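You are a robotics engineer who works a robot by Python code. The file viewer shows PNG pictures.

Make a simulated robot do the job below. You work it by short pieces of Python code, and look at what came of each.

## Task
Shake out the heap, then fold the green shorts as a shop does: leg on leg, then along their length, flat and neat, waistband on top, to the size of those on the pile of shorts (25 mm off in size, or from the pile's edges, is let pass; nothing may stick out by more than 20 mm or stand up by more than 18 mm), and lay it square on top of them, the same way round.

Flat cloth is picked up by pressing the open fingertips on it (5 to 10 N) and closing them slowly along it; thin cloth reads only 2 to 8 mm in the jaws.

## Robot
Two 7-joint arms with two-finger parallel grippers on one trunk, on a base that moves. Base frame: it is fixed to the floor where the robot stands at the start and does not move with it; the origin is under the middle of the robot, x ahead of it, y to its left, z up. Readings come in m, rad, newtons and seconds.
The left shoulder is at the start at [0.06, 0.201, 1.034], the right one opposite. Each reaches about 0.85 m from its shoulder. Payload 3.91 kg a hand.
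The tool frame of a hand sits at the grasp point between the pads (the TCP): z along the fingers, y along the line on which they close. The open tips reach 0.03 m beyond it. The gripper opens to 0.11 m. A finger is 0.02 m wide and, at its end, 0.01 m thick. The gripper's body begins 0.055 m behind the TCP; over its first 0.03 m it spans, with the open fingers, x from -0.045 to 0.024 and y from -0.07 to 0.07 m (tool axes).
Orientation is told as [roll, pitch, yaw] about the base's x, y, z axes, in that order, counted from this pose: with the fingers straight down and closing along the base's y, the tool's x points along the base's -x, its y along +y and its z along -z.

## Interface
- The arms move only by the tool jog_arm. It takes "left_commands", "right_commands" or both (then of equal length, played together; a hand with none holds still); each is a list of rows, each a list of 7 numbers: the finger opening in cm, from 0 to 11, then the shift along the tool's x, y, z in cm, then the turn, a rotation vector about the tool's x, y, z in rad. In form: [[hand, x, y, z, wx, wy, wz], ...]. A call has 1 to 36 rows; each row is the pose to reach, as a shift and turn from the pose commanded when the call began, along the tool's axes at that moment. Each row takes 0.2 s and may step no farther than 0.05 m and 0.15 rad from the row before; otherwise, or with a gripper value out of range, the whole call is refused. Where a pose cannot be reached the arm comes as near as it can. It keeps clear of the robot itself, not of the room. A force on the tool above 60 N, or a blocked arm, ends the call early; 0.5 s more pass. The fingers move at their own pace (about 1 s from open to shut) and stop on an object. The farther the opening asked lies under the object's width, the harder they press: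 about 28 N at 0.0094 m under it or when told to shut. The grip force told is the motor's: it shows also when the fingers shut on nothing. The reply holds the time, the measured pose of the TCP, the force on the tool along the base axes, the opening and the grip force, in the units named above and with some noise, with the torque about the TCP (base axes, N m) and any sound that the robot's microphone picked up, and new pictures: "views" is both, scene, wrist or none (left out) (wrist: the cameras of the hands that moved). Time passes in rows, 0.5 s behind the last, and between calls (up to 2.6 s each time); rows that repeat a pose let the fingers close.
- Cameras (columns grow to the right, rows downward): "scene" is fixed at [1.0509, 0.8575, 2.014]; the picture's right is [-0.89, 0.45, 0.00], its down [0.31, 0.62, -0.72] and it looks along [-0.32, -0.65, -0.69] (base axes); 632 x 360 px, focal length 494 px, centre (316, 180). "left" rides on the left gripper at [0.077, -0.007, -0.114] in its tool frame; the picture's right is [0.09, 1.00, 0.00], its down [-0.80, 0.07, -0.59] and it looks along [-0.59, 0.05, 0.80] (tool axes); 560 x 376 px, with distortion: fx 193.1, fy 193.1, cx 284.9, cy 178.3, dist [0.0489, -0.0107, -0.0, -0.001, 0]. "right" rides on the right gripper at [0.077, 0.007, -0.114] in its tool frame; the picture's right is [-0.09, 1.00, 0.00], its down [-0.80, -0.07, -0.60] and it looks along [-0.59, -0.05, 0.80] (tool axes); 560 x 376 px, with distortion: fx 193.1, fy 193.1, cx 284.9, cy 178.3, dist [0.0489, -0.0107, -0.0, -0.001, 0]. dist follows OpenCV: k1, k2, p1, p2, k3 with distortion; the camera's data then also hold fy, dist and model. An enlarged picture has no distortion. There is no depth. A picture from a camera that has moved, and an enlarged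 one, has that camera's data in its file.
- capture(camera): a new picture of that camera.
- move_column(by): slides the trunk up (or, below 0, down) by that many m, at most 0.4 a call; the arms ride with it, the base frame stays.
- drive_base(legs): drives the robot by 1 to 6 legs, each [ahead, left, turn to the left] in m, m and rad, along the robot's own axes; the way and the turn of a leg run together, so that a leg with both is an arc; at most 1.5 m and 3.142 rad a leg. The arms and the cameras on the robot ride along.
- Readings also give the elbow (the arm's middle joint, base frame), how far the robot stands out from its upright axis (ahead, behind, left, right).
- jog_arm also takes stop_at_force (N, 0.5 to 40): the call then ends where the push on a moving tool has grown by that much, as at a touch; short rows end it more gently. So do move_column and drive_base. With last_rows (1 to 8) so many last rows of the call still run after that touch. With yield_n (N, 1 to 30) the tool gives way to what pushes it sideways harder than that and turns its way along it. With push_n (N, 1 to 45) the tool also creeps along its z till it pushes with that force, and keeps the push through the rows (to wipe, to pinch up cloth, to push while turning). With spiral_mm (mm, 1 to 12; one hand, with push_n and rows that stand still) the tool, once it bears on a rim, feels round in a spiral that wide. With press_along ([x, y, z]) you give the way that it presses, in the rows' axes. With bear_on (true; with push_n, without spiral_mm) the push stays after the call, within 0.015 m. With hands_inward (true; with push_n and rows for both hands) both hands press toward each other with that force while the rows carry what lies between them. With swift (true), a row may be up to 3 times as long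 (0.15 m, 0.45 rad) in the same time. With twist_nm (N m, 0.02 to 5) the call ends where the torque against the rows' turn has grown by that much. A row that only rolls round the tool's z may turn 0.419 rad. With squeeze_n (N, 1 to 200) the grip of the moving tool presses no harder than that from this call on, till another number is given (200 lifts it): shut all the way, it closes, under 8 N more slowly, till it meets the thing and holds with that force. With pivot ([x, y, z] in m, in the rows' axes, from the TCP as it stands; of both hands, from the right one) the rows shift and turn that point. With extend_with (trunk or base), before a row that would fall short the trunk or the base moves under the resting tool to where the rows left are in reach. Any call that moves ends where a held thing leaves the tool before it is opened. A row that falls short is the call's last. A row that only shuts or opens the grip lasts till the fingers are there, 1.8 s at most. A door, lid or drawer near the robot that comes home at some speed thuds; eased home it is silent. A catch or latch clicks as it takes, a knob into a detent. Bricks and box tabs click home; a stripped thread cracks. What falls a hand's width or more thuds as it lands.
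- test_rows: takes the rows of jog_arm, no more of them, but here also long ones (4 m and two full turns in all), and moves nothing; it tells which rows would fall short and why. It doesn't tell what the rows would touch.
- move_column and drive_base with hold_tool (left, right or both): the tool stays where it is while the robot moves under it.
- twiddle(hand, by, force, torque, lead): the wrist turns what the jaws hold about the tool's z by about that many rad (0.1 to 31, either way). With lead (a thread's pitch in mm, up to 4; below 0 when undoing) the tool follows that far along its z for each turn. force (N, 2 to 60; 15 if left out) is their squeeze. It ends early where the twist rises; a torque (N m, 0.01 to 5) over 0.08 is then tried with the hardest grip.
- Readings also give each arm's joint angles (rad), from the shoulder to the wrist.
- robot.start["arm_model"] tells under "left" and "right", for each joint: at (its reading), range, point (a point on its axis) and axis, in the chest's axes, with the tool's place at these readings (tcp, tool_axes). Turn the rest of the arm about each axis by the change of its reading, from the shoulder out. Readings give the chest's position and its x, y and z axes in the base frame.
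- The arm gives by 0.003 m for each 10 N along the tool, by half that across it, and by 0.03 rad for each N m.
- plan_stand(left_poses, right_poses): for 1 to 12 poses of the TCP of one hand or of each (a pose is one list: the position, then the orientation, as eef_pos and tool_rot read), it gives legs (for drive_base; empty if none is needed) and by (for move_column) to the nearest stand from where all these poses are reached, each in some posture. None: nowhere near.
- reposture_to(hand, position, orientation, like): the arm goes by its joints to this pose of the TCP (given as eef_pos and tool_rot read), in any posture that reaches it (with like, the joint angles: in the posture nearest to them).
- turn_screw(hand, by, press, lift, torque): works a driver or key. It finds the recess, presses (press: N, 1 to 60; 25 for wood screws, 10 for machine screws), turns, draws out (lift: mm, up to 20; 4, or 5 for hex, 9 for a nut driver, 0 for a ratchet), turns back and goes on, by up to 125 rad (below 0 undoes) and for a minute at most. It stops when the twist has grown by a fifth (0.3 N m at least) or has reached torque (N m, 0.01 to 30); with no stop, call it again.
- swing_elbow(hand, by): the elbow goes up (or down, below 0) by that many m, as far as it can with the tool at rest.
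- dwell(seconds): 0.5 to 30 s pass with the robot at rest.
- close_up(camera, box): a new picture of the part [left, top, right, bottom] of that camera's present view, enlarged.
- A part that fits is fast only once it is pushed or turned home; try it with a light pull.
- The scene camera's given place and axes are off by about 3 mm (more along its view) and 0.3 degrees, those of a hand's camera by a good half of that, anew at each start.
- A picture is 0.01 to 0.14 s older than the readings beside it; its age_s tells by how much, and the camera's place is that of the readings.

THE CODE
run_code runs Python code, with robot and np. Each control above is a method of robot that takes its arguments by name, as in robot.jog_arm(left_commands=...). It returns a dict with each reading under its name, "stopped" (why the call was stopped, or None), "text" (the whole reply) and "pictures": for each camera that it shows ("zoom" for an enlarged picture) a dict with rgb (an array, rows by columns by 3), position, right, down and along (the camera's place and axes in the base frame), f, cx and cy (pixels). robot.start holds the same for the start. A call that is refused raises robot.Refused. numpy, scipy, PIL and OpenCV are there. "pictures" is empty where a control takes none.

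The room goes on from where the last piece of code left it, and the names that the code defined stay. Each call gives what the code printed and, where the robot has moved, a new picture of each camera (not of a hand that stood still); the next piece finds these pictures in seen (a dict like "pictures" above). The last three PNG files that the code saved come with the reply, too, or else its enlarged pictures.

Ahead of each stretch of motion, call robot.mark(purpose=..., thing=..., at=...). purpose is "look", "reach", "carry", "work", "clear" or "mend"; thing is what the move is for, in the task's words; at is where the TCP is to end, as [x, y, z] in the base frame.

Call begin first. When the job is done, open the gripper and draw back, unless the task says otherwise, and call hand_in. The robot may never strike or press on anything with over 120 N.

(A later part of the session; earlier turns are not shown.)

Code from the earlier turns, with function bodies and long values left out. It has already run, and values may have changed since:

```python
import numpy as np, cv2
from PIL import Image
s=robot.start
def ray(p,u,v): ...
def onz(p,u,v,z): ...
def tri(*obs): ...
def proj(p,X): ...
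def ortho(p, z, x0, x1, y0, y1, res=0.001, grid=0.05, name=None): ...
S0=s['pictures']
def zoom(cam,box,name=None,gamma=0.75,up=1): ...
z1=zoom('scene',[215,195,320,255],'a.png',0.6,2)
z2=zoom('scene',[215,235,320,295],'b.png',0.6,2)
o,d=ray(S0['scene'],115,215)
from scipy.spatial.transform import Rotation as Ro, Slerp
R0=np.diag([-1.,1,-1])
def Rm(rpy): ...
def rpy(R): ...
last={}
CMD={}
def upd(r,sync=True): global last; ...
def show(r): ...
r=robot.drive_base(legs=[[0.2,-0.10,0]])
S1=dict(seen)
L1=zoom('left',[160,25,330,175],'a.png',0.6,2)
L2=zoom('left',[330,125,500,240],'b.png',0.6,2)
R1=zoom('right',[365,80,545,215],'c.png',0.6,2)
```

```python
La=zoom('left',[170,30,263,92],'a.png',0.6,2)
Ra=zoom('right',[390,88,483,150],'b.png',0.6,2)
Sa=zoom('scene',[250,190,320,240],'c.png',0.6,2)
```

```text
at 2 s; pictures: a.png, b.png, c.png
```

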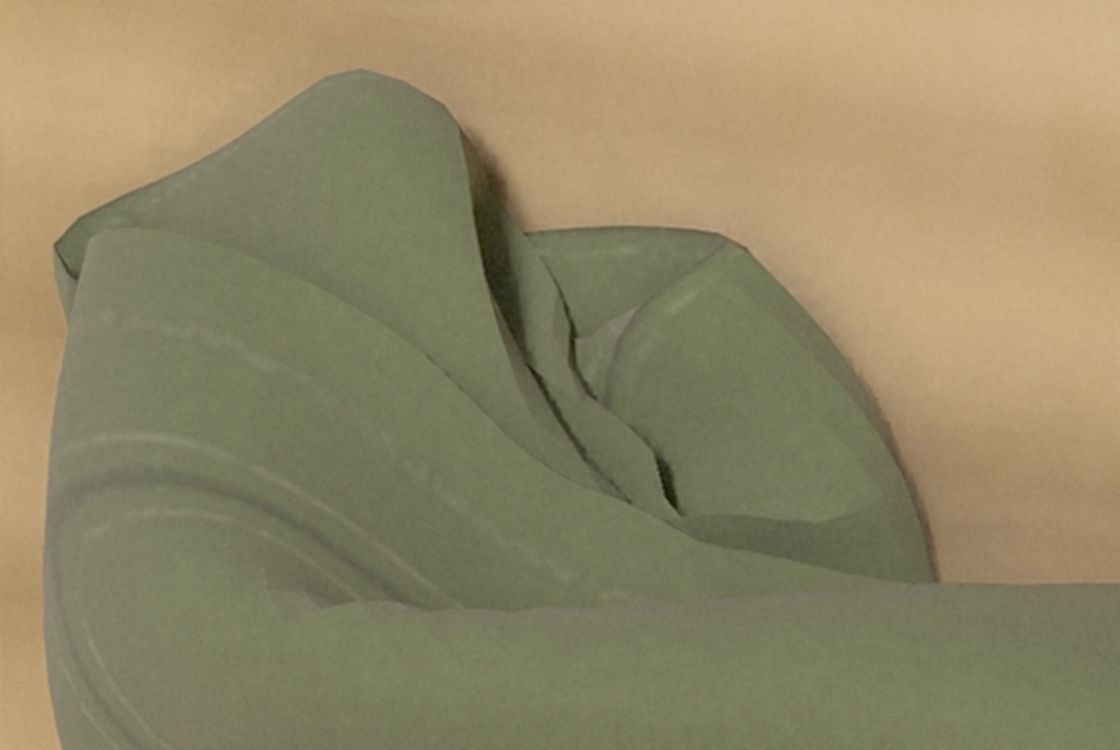

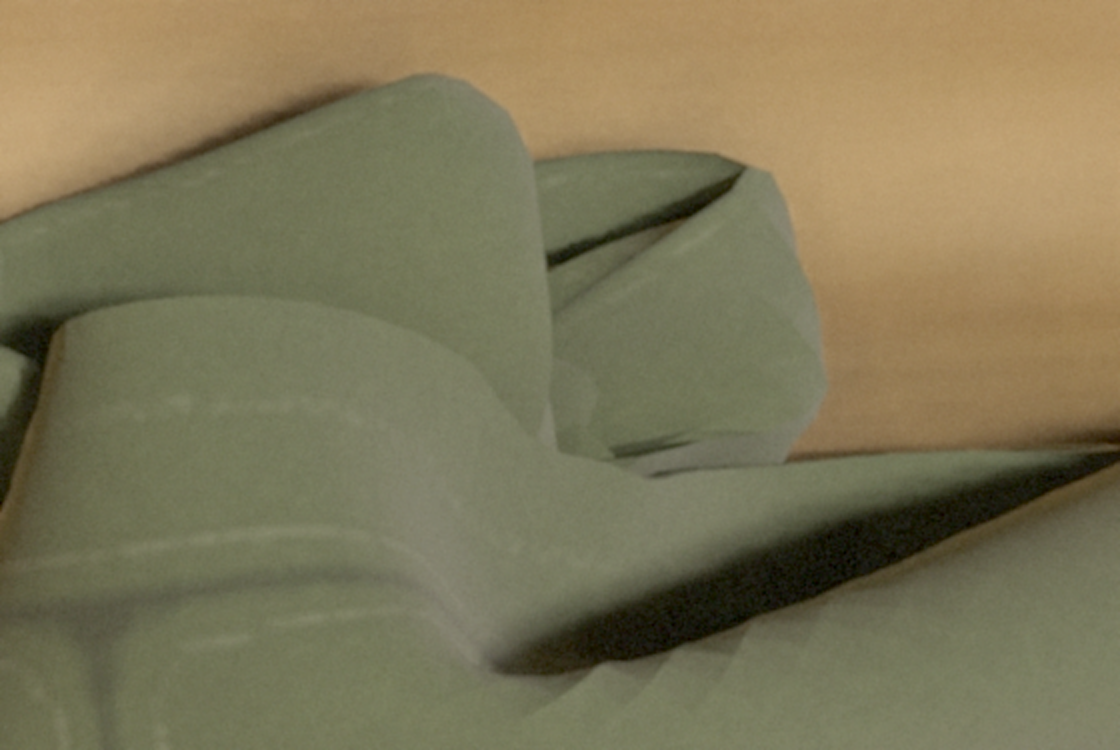

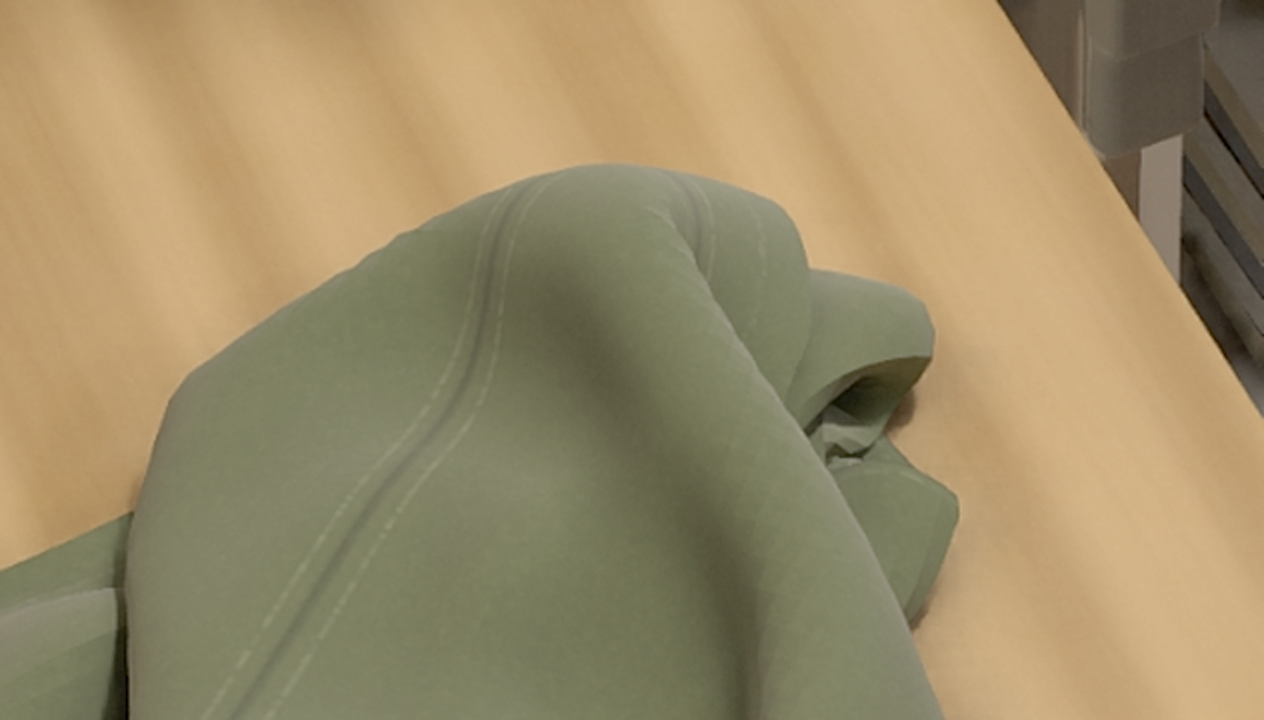

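```python
def T(*obs): 
    x,e=tri(*[(p,u/2,v/2) for p,u,v in obs]); return np.round(x,4),e
print('corner?',T((La,735,242),(Ra,755,168)),T((La,735,242),(Ra,755,168),(Sa,957,505)))
print('loop',T((La,360,70),(Ra,430,75)),T((La,360,70),(Sa,925,310)))
print('left',T((La,57,245),(R1,190,165)))
print('pt',T((La,885,490),(Ra,825,385)))
print('band edge',T((La,690,540),(Ra,650,478)))
print('band',T((La,90,237),(Ra,65,322)))
print('crotch',T((L1,605,675),(R1,545,708)),T((L1,605,675),(z1,455,650)))
print('hem corners',T((L1,868,292),(R1,968,218)),T((L1,925,530),(z2,908,635)))
print('far corner',onz(z1,107/2,530/2,0.785))
print('table corner',tri((S1['left'],405,20),(S0['left'],325,123.5),(S0['right'],531,154)))
print('side table corner',onz(L2,1050/2,200/2,0.776),onz(L2,215/2,97/2,0.776))
for zz in (0.80,0.82): print('pile',onz(L2,950/2,287/2,zz),onz(L2,300/2,203/2,zz),onz(L2,100/2,492/2,zz),onz(L2,680/2,612/2,zz))
a=ortho(S1['left'],0.79,0.5,1.1,-0.4,0.65,res=0.001,grid=0.05,name='a.png')
```

```text
corner? (array([ 0.5902, -0.0971,  0.7892]), [0.0016, 0.0016]) (array([ 0.5927, -0.1008,  0.7932]), [0.0065, 0.0023, 0.0084])
loop (array([ 0.5724, -0.1499,  0.7947]), [0.0011, 0.0011]) (array([ 0.5766, -0.1532,  0.7994]), [0.0074, 0.0074])
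left (array([ 0.5974, -0.2038,  0.7849]), [0.0013, 0.0013])
pt (array([ 0.6228, -0.075 ,  0.7899]), [0.0017, 0.0017])
band edge (array([ 0.6303, -0.1046,  0.8016]), [0.001, 0.001])
band (array([ 0.5983, -0.1932,  0.7998]), [0.0027, 0.0027])
crotch (array([ 0.7999, -0.0493,  0.8332]), [0.0003, 0.0003]) (array([ 0.8013, -0.0531,  0.8383]), [0.006, 0.006])
hem corners (array([0.6367, 0.0544, 0.7816]), [0.0012, 0.0012]) (array([0.7412, 0.0914, 0.7891]), [0.0085, 0.0085])
far corner [ 0.86112062 -0.18021612  0.785     ]
table corner (array([0.52075688, 0.21535686, 0.77207178]), [0.0024, 0.001, 0.0031])
side table corner [0.76717224 0.56670226 0.776     ] [0.75156031 0.20840663 0.776     ]
pile [0.79798899 0.52454926 0.8       ] [0.78224613 0.24462682 0.8       ] [0.93902876 0.20603304 0.8       ] [0.99457876 0.51705403 0.8       ]
pile [0.78673257 0.50033719 0.82      ] [0.7717172  0.23335016 0.82      ] [0.92125478 0.19653983 0.82      ] [0.97423778 0.49318831 0.82      ]
at 2 s; pictures: a.png
```

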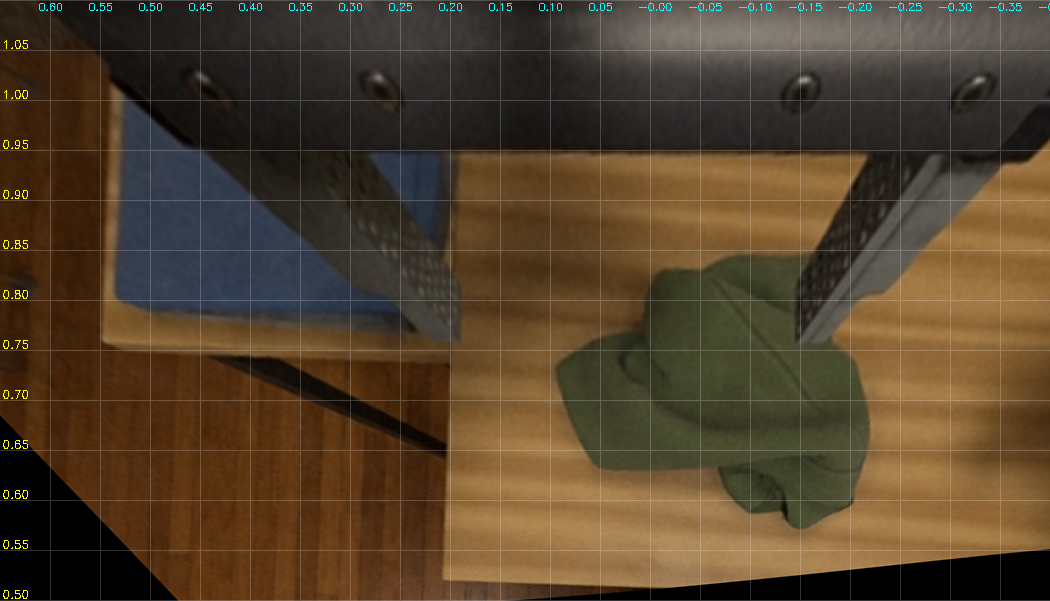

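```python
from scipy.interpolate import PchipInterpolator
def dense(h,wps):
    p0,Rc,g0=CMD[h]
    P=[p0];Rs=[Rc];G=[g0]
    for w in wps:
        P.append(np.array(w[0],float) if w[0] is not None else P[-1])
        Rs.append(Rs[-1] if w[1] is None else (Rm(w[1]) if np.ndim(w[1])==1 else np.array(w[1])))
        G.append(G[-1] if len(w)<3 or w[2] is None else w[2])
    return np.array(P),Rs,np.array(G,float)
def plan(left=None,right=None,v=0.04,w=0.12,n=None,ease=True,hold=0):
    H={k:dense(k,x) for k,x in (('left',left),('right',right)) if x is not None}
    m=max(len(x[0]) for x in H.values())
    assert all(len(x[0])==m for x in H.values())
    seg=np.zeros(m-1)
    for P,Rs,G in H.values():
        for i in range(m-1):
            a=Ro.from_matrix(Rs[i].T@Rs[i+1]).magnitude()
            seg[i]=max(seg[i],np.linalg.norm(P[i+1]-P[i])/v,a/w,1e-2)
    t=np.r_[0,np.cumsum(seg)]
    N=n or max(1,int(np.ceil(t[-1]+(1.2 if ease else 0))))
    while True:
        if ease and N>=4:
            sp=np.ones(N);sp[0]=sp[-1]=0.45;sp[1]=sp[-2]=0.85
        else: sp=np.ones(N)
        u=np.cumsum(sp)/sp.sum()*t[-1];u[-1]=t[-1]
        out={};ok=True
        for k,(P,Rs,G) in H.items():
            pp=PchipInterpolator(t,P)(u) if m>2 else np.array([P[0]+(P[1]-P[0])*x/t[-1] for x in u])
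            rr=Slerp(t,Ro.from_matrix(np.array(Rs)))(u)
            gg=np.interp(u,t,G)
            rows=torows(k,pp,rr.as_matrix(),gg);rows+= [rows[-1]]*hold
            out[k]=(rows,(P[-1],Rs[-1],float(G[-1])))
            st=np.linalg.norm(np.diff(np.vstack([P[0],pp]),axis=0),axis=1).max()
            al=Ro.from_matrix(np.concatenate([[Rs[0]],rr.as_matrix()]));an=(al[:-1].inv()*al[1:]).magnitude().max()
            if st>max(0.049,v*1.2) or an>max(0.145,w*1.2): ok=False
        if ok: return out
        N+=1
def torows(k,pp,RR,gg):
    p0,Rc,_=CMD[k]
    return [[float(np.clip(g,0,11))]+list(map(float,100*Rc.T@(p-p0)))+list(map(float,Ro.from_matrix(Rc.T@R).as_rotvec())) for p,R,g in zip(pp,RR,gg)]
def test(**kw):
    o=plan(**kw); r=robot.test_rows(**{k+'_commands':x[0] for k,x in o.items()}); print(len(list(o.values())[0][0]),'rows:',r['text'])
def send(o,views='none',quiet=False,**kw):
    r=robot.jog_arm(**{k+'_commands':x[0] for k,x in o.items()},views=views,**kw)
    for k,x in o.items():
        p,R,g=x[1]
        pm=np.array(r[k+'_eef_pos']);Rr=Rm(r[k+'_tool_rot'])
        free=r['stopped'] is None and not kw.get('push_n') and np.linalg.norm(pm-p)<0.012
        if not free and not kw.get('push_n'): print(k,'off by',np.round(pm-p,4))
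        CMD[k]=(np.array(p),R,g) if free else (pm,Rr,g)
    upd(r,False)
    if not quiet: show(r)
    ex=[l for l in r['text'].split('\n') if not l.startswith(('left_','right_','time','trunk travel','robot x','stands out','chest'))]
    if ex: print(ex)
    return r
def go(left=None,right=None,v=0.04,w=0.12,n=None,ease=True,hold=0,**kw):
    return send(plan(left,right,v,w,n,ease,hold),**kw)
LW=[([0.70,0.25,1.10],[0,-0.30,0.0],11)]
RW=[([0.585,-0.115,0.90],[0,0,0],6)]
test(left=LW,right=RW)
robot.mark(purpose='reach',thing='corner of the green shorts',at=RW[0][0])
r=go(left=LW,right=RW)
```

```text
9 rows: every row is in reach
t 5.1 stopped None base [0.1953, -0.0999, 0.006] chest [0.2005, -0.1001, 1.0335]
left [0.6989 0.2505 1.1003] [-0.003 -0.302 -0.002] F [-0.4, -0.2, 0.1] w 0.11 0.2 elb [0.329, 0.215, 1.344]
right [ 0.5844 -0.115   0.9005] [0. 0. 0.] F [0.0, 0.0, -0.4] w 0.0601 0.1 elb [0.449, -0.308, 1.313]
["left joints allow a turn about the tool's z of: [2.967, -4.014]", "right joints allow a turn about the tool's z of: [3.316, -4.538]"]
at 5 s; pictures: scene, right, left
```

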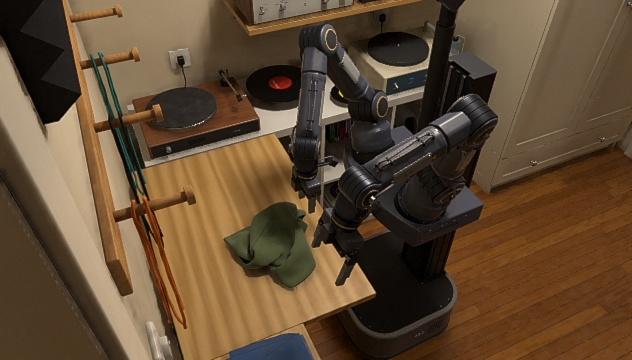

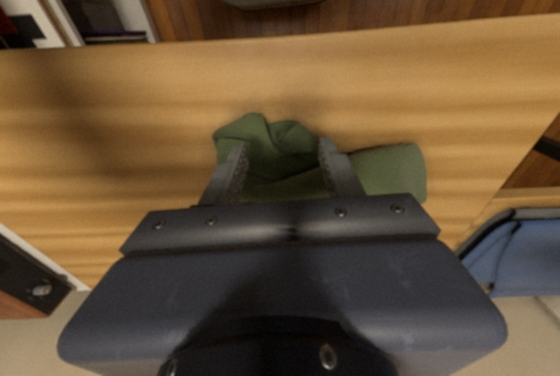

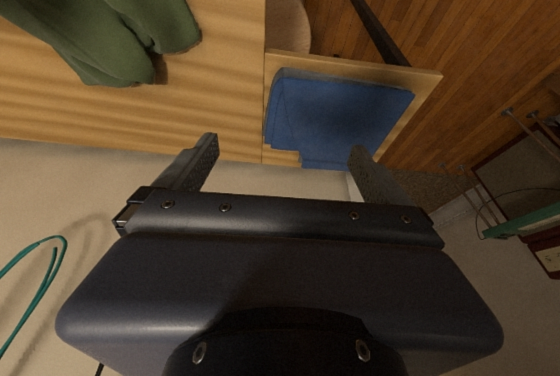

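```python
S2=dict(seen)
P1=zoom('left',[250,50,440,180],'a.png',0.55,2)
R2=zoom('right',[210,105,345,205],'b.png',0.5,2)
im=ortho(P1,0.81,0.72,1.12,0.15,0.62,res=0.0005,grid=0.05)
Image.fromarray((255*(im/255.)**0.6).astype(np.uint8)).save('c.png')
```

```text
at 5 s; pictures: a.png, b.png, c.png
```

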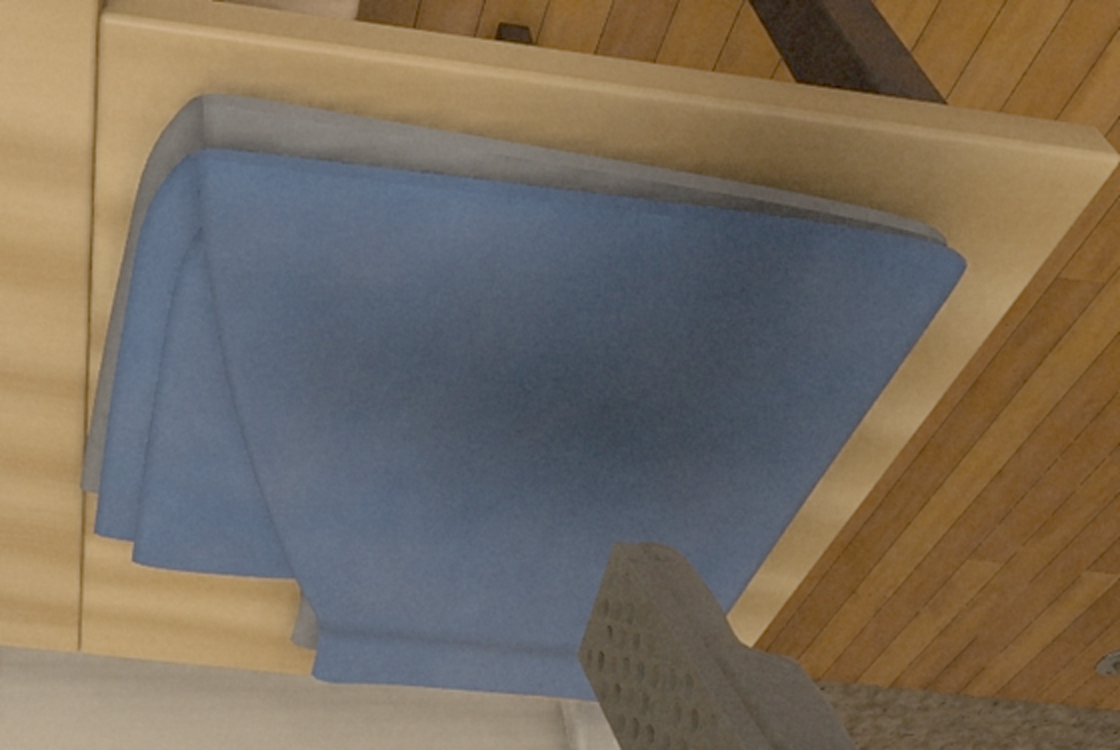

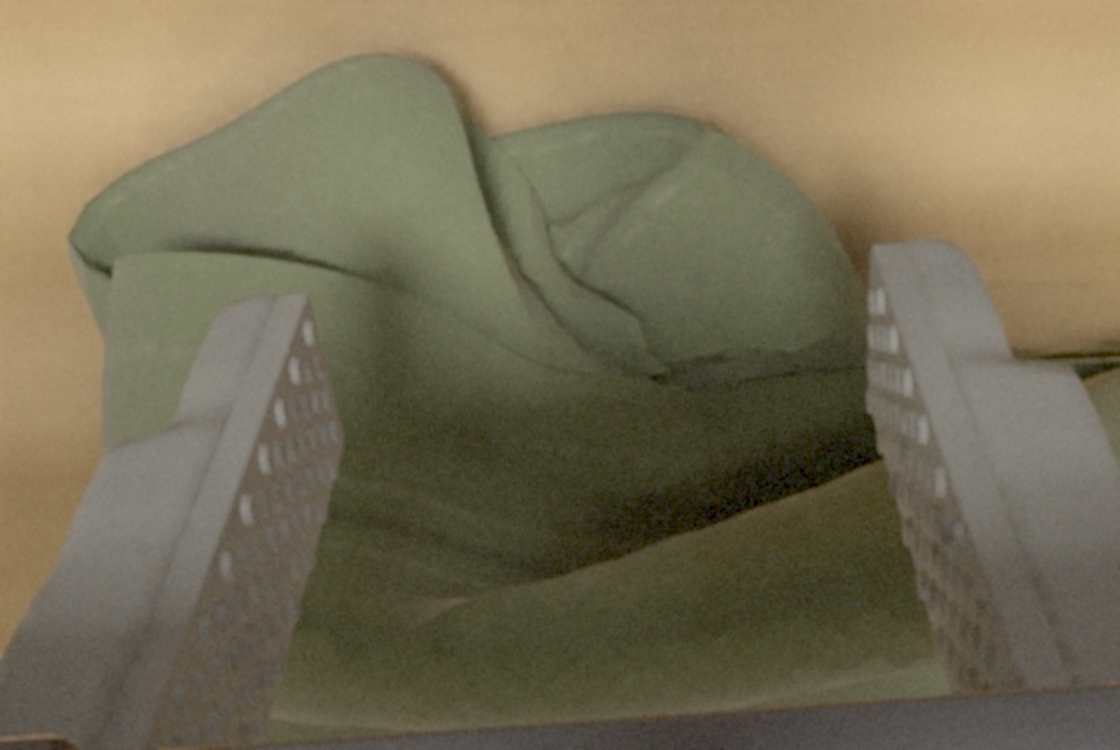

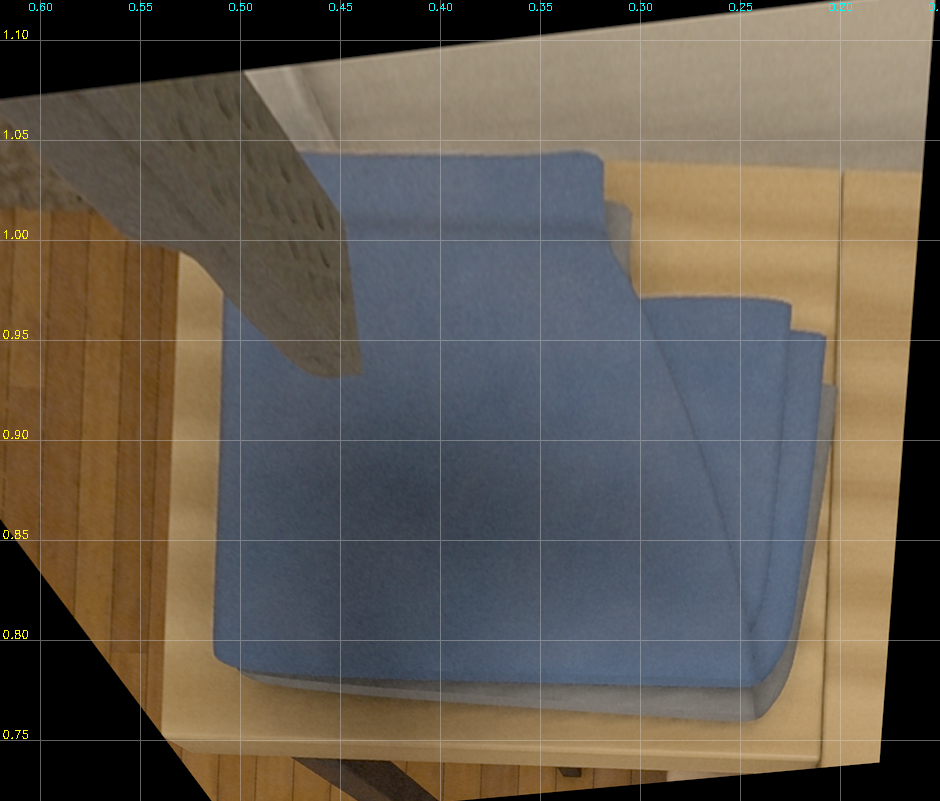

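```python
def curve(pA,cA,pB,cB,sc=2):
    cB=np.array(cB,float);t=np.r_[0,np.cumsum(np.linalg.norm(np.diff(cB,axis=0),axis=1))]
    u=np.linspace(0,t[-1],300);B=np.stack([np.interp(u,t,cB[:,0]),np.interp(u,t,cB[:,1])],1)
    for a in cA:
        best=min((tri((pA,a[0]/sc,a[1]/sc),(pB,b[0]/sc,b[1]/sc))+(b,) for b in B),key=lambda x:x[1][0])
        print(a,np.round(best[0],4),best[1],np.round(best[2]))
eL=[(90,237),(130,228),(220,248),(300,285),(400,335),(470,395),(540,455),(620,500),(690,540),(800,565),(880,580)]
eR=[(112,260),(170,251),(260,256),(340,272),(420,298),(490,340),(560,370),(650,380),(700,388),(860,367)]
curve(La,eL,R2,eR)
print('seam')
sL=[(60,500),(130,477),(220,495),(300,535),(390,595)]
sR=[(0,610),(100,603),(200,590),(300,575),(380,575),(440,615),(490,665)]
curve(La,sL,Ra,sR)
print('pile')
print(T((P1,965,263),(L2,950,287)))
zs2=zoom('scene',[200,300,340,360])
print(T((P1,203,152),(zs2,447*2,238*2)),T((P1,97,533),(zs2,130*2,322*2)))
print(tri((P1,203/2,152/2),(S2['right'],519,221)),tri((P1,315/2,675/2),(S2['right'],491,296)))
print('side table',T((P1,1118,155),(L2,1050,200)),T((P1,105,15),(L2,215,97)))
```

```text
(90, 237) [ 0.5944 -0.186   0.8138] [0.0001, 0.0001] [143. 255.]
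(130, 228) [ 0.5923 -0.1777  0.8189] [0.0, 0.0] [186. 252.]
(220, 248) [ 0.5934 -0.1641  0.8216] [0.0, 0.0] [277. 259.]
(300, 285) [ 0.5969 -0.1529  0.8225] [0.0, 0.0] [357. 278.]
(400, 335) [ 0.6005 -0.1351  0.8353] [0.0, 0.0] [477. 332.]
(470, 395) [ 0.6077 -0.1272  0.8321] [0.0, 0.0] [540. 362.]
(540, 455) [ 0.6161 -0.121   0.8216] [0.0, 0.0] [590. 373.]
(620, 500) [ 0.6224 -0.1115  0.8144] [0.0, 0.0] [655. 381.]
(690, 540) [ 0.6284 -0.1029  0.8074] [0.0001, 0.0001] [708. 387.]
(800, 565) [ 0.6318 -0.0871  0.7999] [0.0001, 0.0001] [801. 375.]
(880, 580) [ 0.6345 -0.0758  0.7934] [0.0007, 0.0007] [860. 367.]
seam
(60, 500) [ 0.6262 -0.1884  0.8354] [0.0, 0.0] [180. 593.]
(130, 477) [ 0.6205 -0.1729  0.8454] [0.0, 0.0] [352. 575.]
(220, 495) [ 0.624  -0.1643  0.8372] [0.0009, 0.0009] [375. 575.]
(300, 535) [ 0.6298 -0.1573  0.8271] [0.0004, 0.0004] [375. 575.]
(390, 595) [ 0.6414 -0.1533  0.8034] [0.0, 0.0] [291. 576.]
pile
(array([0.792 , 0.5122, 0.8101]), [0.0003, 0.0003])
(array([0.7863, 0.2395, 0.8029]), [0.0062, 0.0062]) (array([0.9725, 0.2018, 0.794 ]), [0.0064, 0.0064])
(array([0.78568336, 0.24404353, 0.79686628]), [0.0007, 0.0007]) (array([1.04510012, 0.32275016, 0.80389873]), [0.0016, 0.0016])
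side table (array([0.7647, 0.5612, 0.7803]), [0.0004, 0.0004]) (array([0.7534, 0.2092, 0.7745]), [0.0011, 0.0011])
at 5 s; pictures: 029_zoom.png
```

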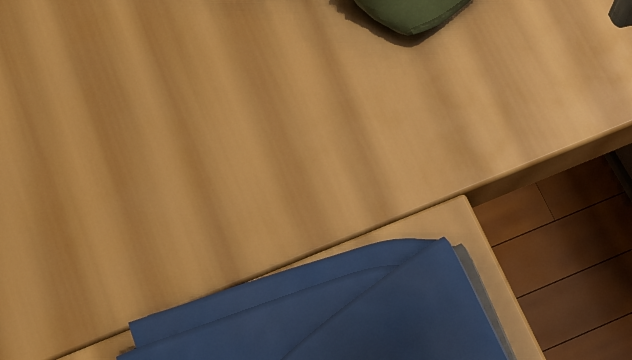

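```python
robot.mark(purpose='reach',thing='waistband of the green shorts',at=[0.62,-0.17,0.841])
r=go(right=[([0.617,-0.167,0.888],[0,0,0],7.2),([0.62,-0.17,0.841],[0,0,0],7.2)],v=0.025)
r=go(right=[(None,None,0)],n=6,hold=2,views='both')
zoom('right',[210,105,345,205],'a.png',0.5,2);zoom('scene',[250,170,340,240],'b.png',0.6,2);
```

```text
t 7.3 stopped None base [0.1953, -0.0999, 0.006] chest [0.2007, -0.1002, 1.0335]
left [0.6988 0.2503 1.1004] [-0.003 -0.302 -0.002] F [-0.6, -0.5, 0.4] w 0.11 0.1 elb [0.329, 0.215, 1.344]
right [ 0.619  -0.1698  0.842 ] [0.    0.002 0.   ] F [0.1, 0.2, 0.0] w 0.0704 0.0 elb [0.483, -0.32, 1.2859]
["right joints allow a turn about the tool's z of: [3.491, -4.189]"]
t 20.7 stopped None base [0.1953, -0.0999, 0.006] chest [0.2007, -0.1002, 1.0335]
left [0.6988 0.2503 1.1003] [-0.003 -0.302 -0.002] F [-0.5, -0.1, 0.3] w 0.11 0.1 elb [0.329, 0.215, 1.344]
right [ 0.6187 -0.1697  0.8421] [-0.002 -0.002  0.002] F [0.0, 0.0, 0.0] w 0.0055 28.2 elb [0.482, -0.319, 1.287]
["right joints allow a turn about the tool's z of: [3.491, -4.189]"]
at 21 s; pictures: scene, right, a.png, b.png
```

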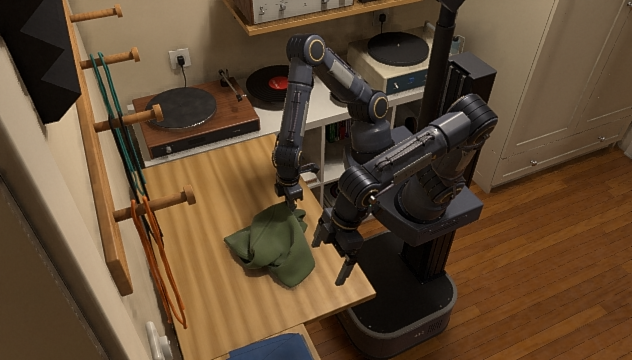

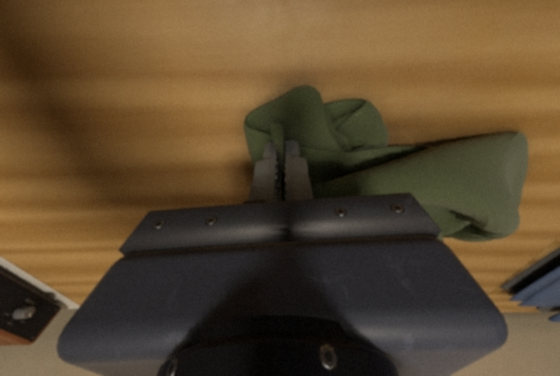

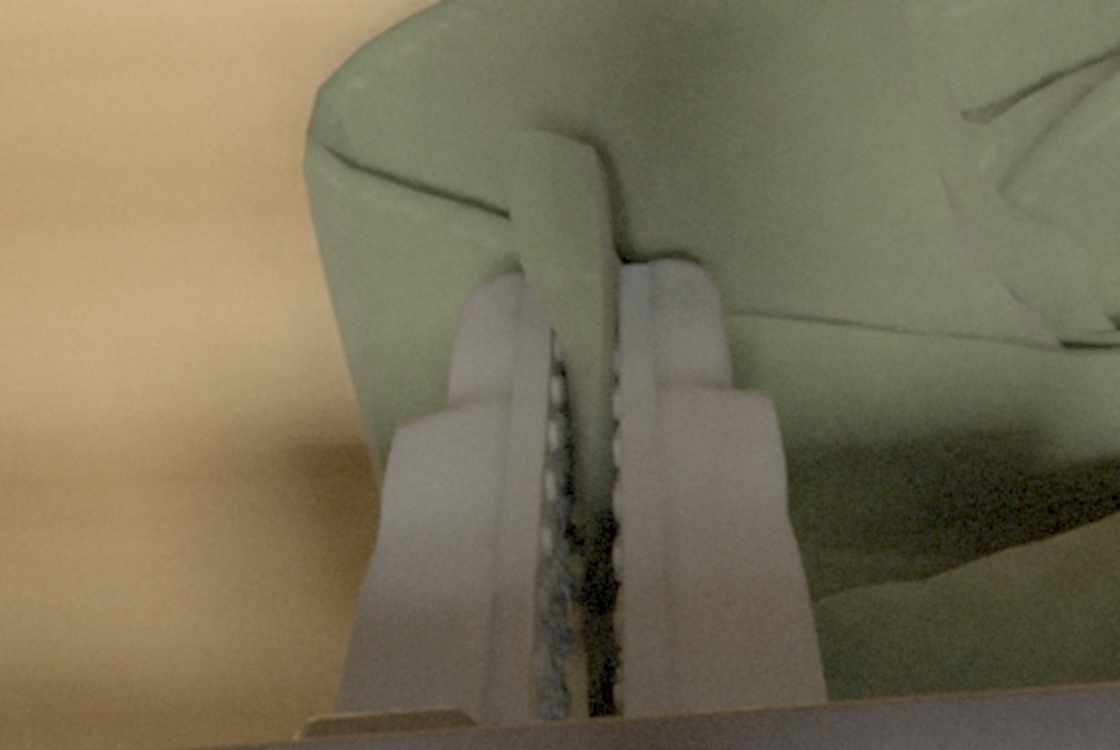

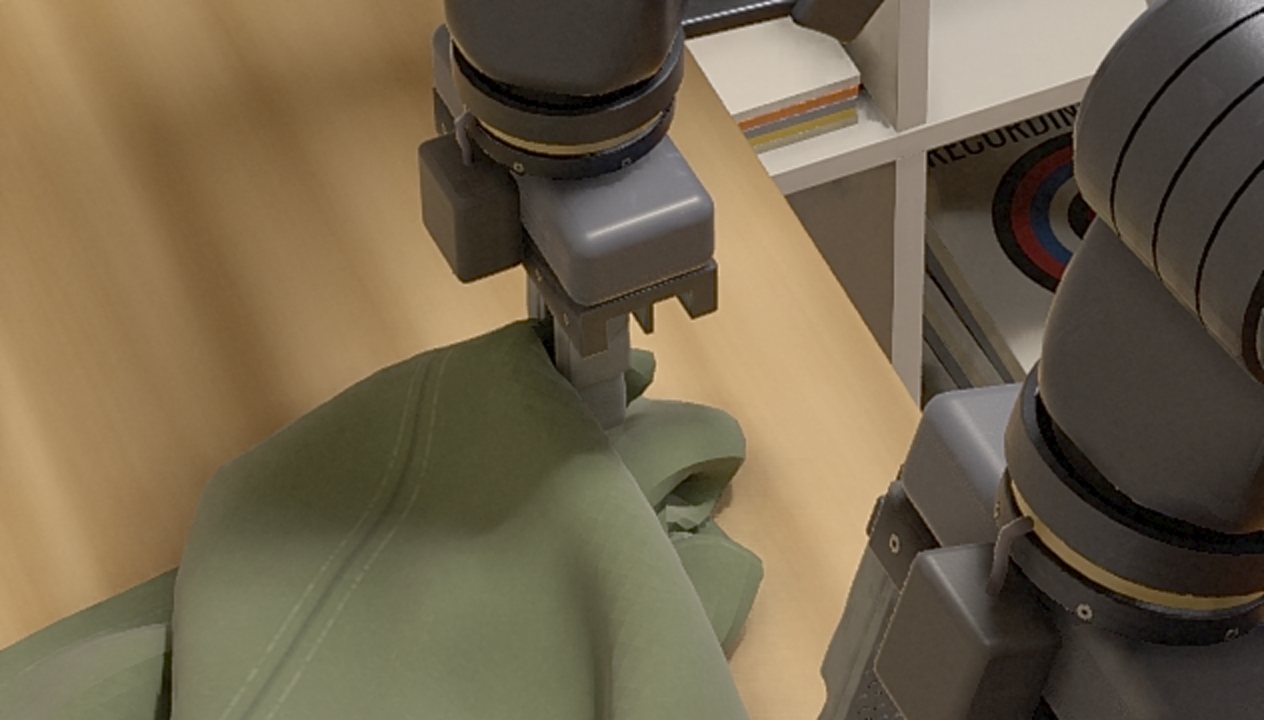

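```python
robot.mark(purpose='work',thing='green shorts: lift the heap to shake it out',at=[0.68,-0.17,1.32])
r=robot.move_column(by=0.10);upd(r);show(r)
LW=[([0.57,0.12,1.17],[0,-0.9,-1.0],9)]
RW=[([0.68,-0.17,1.32],[0,-0.35,0],0)]
test(left=LW,right=RW)
r=go(left=LW,right=RW,v=0.035,hold=3)
```

```text
t 22.5 stopped None base [0.1954, -0.0999, 0.006] chest [0.2011, -0.1001, 1.1335]
left [0.699  0.2508 1.1993] [-0.004 -0.3   -0.002] F [-0.6, -0.2, 0.6] w 0.11 0.0 elb [0.329, 0.215, 1.444]
right [ 0.6195 -0.1694  0.9414] [-0.002 -0.002  0.   ] F [0.6, 0.3, -1.1] w 0.0053 27.0 elb [0.484, -0.322, 1.385]
11 rows: every row is in reach
t 25.9 stopped None base [0.1953, -0.0999, 0.006] chest [0.2002, -0.1003, 1.1335]
left [0.5706 0.119  1.1709] [ 0.007 -0.901 -1.002] F [-2.6, -1.8, -0.4] w 0.091 0.1 elb [0.21, 0.213, 1.449]
right [ 0.6796 -0.1711  1.3209] [ 0.004 -0.347  0.   ] F [0.3, 0.2, -2.8] w 0.0055 28.2 elb [0.364, -0.356, 1.45]
["left joints allow a turn about the tool's z of: [1.222, -4.712]", "right joints allow a turn about the tool's z of: [2.443, -3.84]"]
at 26 s; pictures: scene, right, left
```

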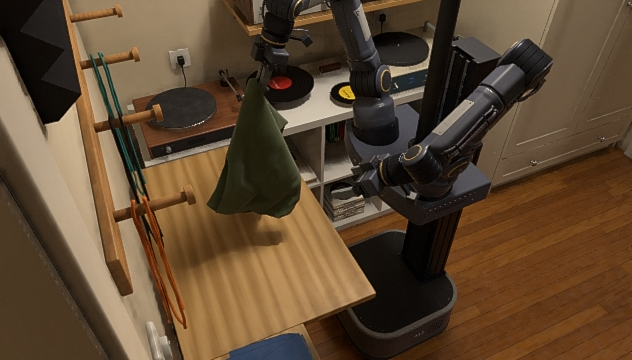

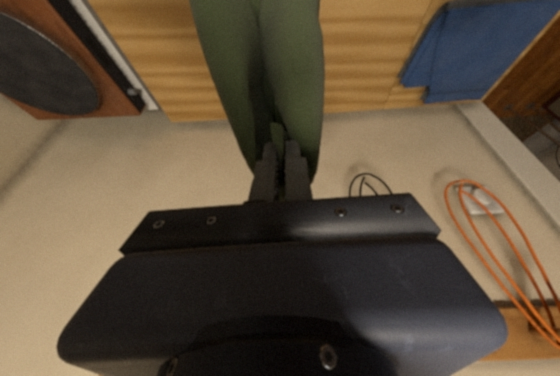

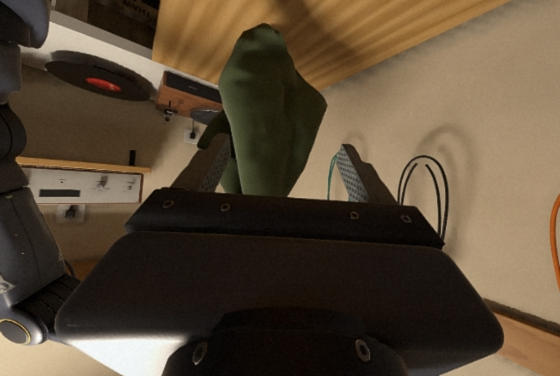

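```python
S3=dict(seen)
A=zoom('scene',[180,65,330,230],'a.png',0.5,2)
B=zoom('left',[170,10,350,205],'b.png',0.45,2)
C=zoom('right',[170,0,350,170],'c.png',0.5,2)
```

```text
at 31 s; pictures: a.png, b.png, c.png
```

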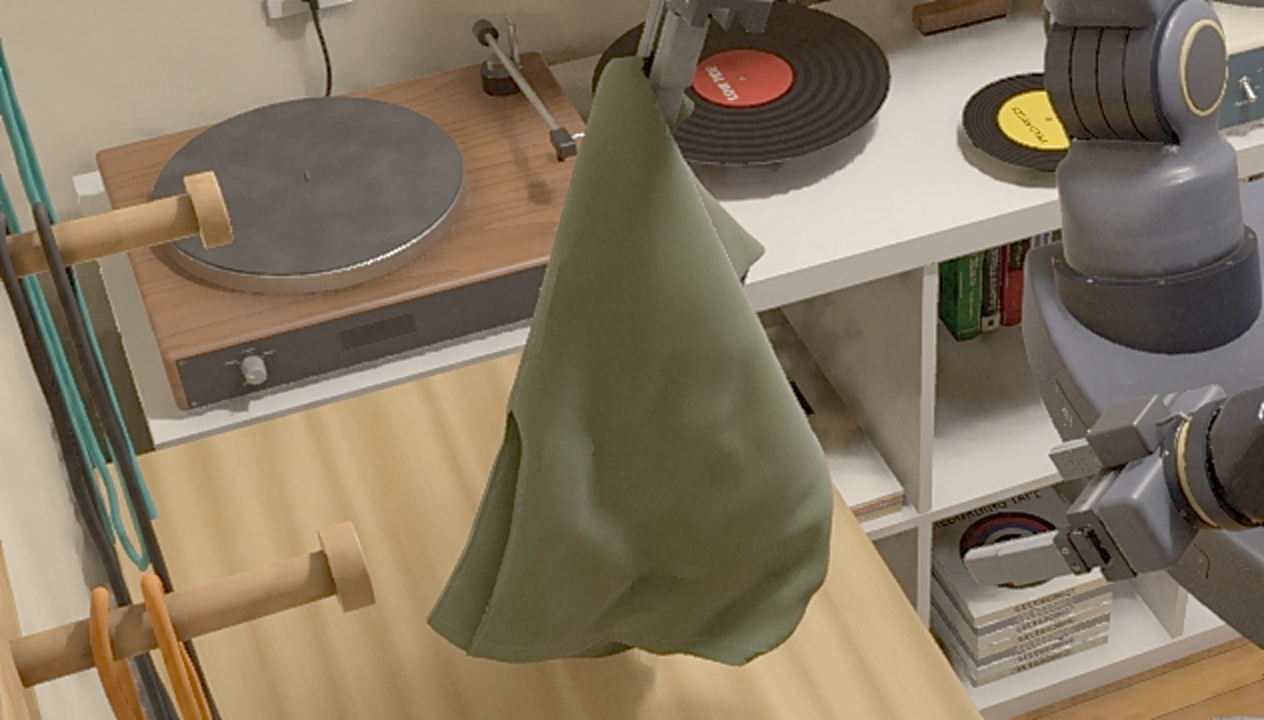

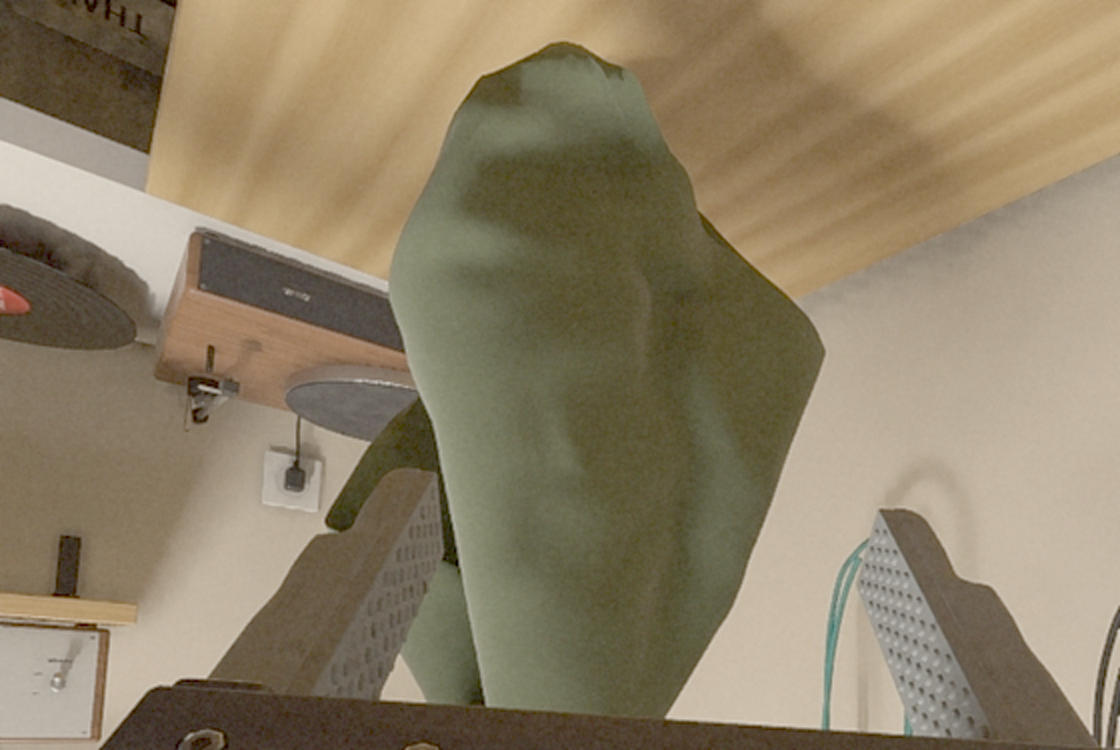

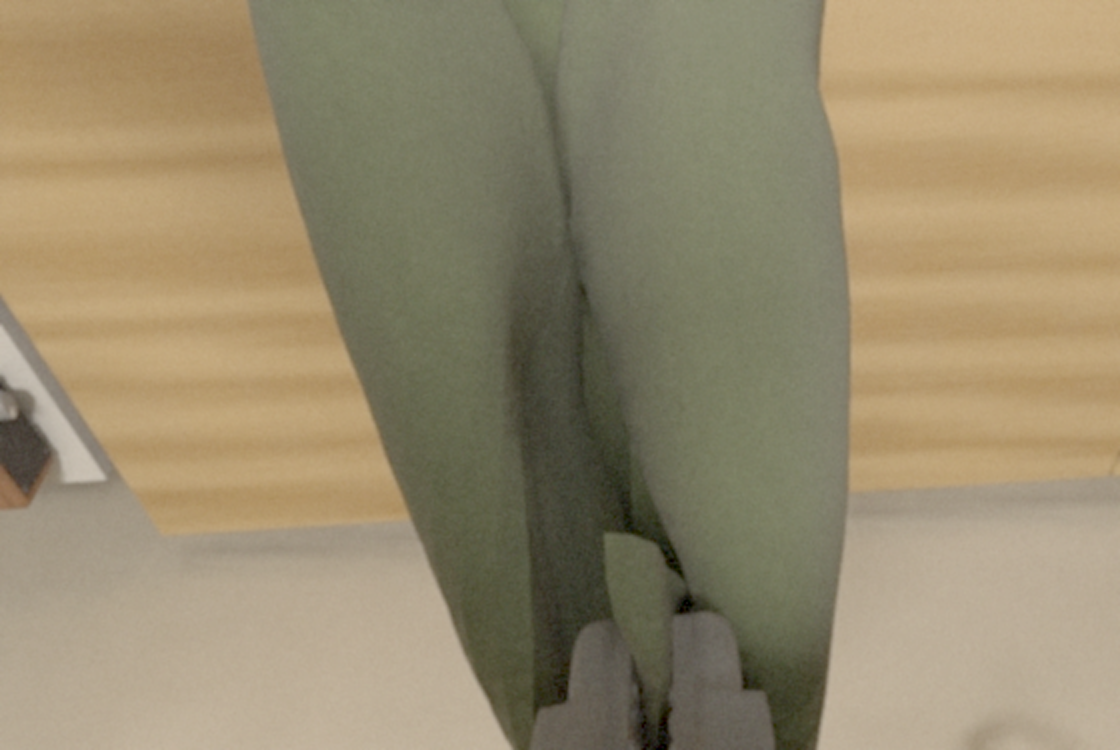

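```python
print('corner',T((A,765,250),(B,328,527)))
print('hem in',T((A,470,655),(B,825,350)),T((A,430,622),(B,825,350)))
print('crotch',T((A,512,412),(B,730,612)))
print('low',T((A,742,663),(B,565,42)))
A2=zoom('scene',[255,95,305,150],'a.png',0.5,2)
B2=zoom('left',[185,95,265,200],'b.png',0.4,2)
C2=zoom('right',[225,0,325,65],'c.png',0.6,2)
```

```text
corner (array([ 0.5949, -0.2597,  1.1061]), [0.0003, 0.0003])
hem in (array([ 0.874 , -0.1269,  0.9551]), [0.002, 0.002]) (array([ 0.8919, -0.1543,  0.9515]), [0.0142, 0.0142])
crotch (array([ 0.8164, -0.1404,  1.1386]), [0.0005, 0.0005])
low (array([ 0.6756, -0.149 ,  0.8304]), [0.0005, 0.0005])
at 34 s; pictures: a.png, b.png, c.png
```

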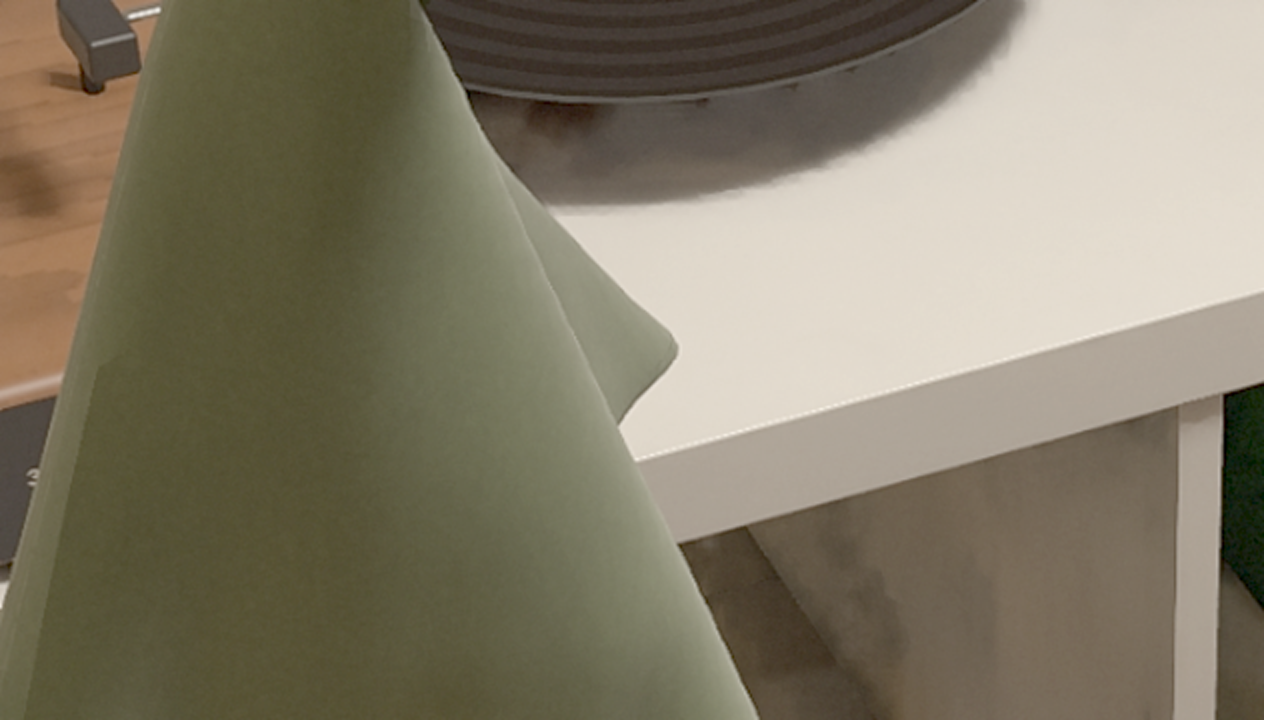

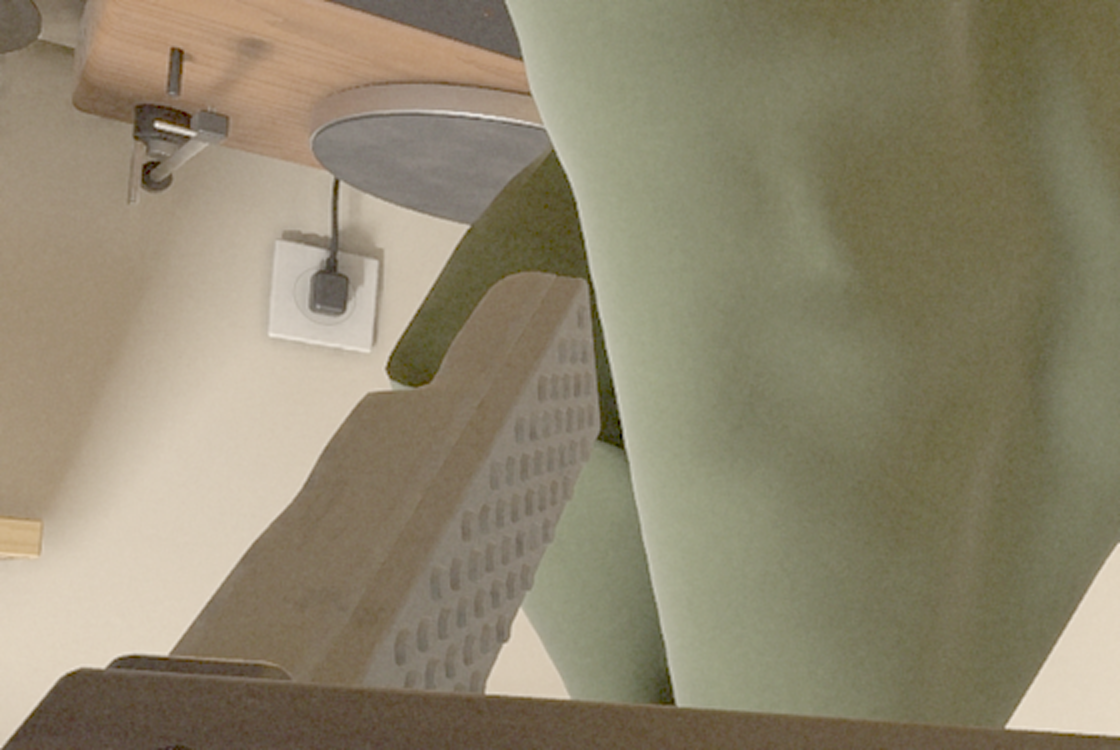

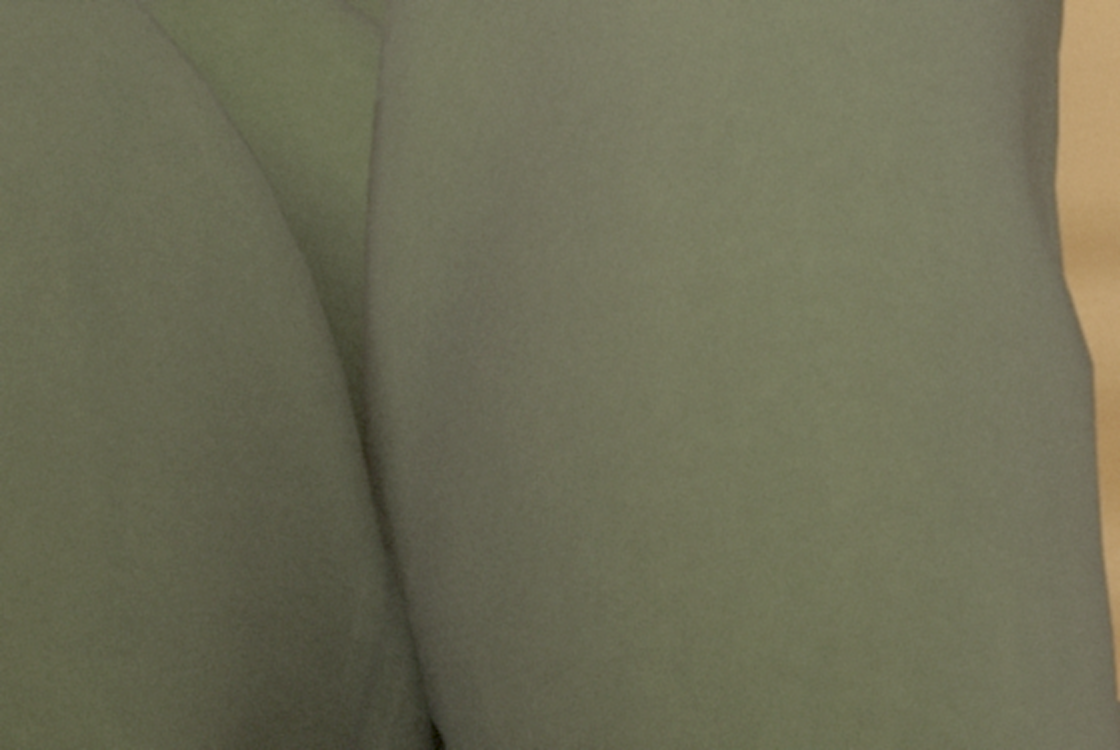

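```python
LW=[([0.63,0.11,1.12],[0,-1.1,-1.35],7)]
RW=[([0.69,-0.18,1.32],[0,-0.1,-1.45],0)]
test(left=LW,right=RW)
robot.mark(purpose='reach',thing='waist corner of the hanging green shorts',at=LW[0][0])
r=go(left=LW,right=RW,v=0.035,w=0.11,hold=2)
```

```text
14 rows: every row is in reach
t 37.6 stopped None base [0.1953, -0.0999, 0.006] chest [0.2009, -0.1001, 1.1335]
left [0.6309 0.1089 1.1207] [ 0.002 -1.096 -1.347] F [-3.3, -2.0, -0.9] w 0.07 0.0 elb [0.367, 0.226, 1.428]
right [ 0.6898 -0.1806  1.3209] [-0.003 -0.098 -1.445] F [-0.1, 0.9, -3.4] w 0.0052 27.8 elb [0.42, -0.295, 1.431]
["left joints allow a turn about the tool's z of: [0.698, -5.411]", "right joints allow a turn about the tool's z of: [1.222, -5.061]"]
at 38 s; pictures: scene, right, left
```

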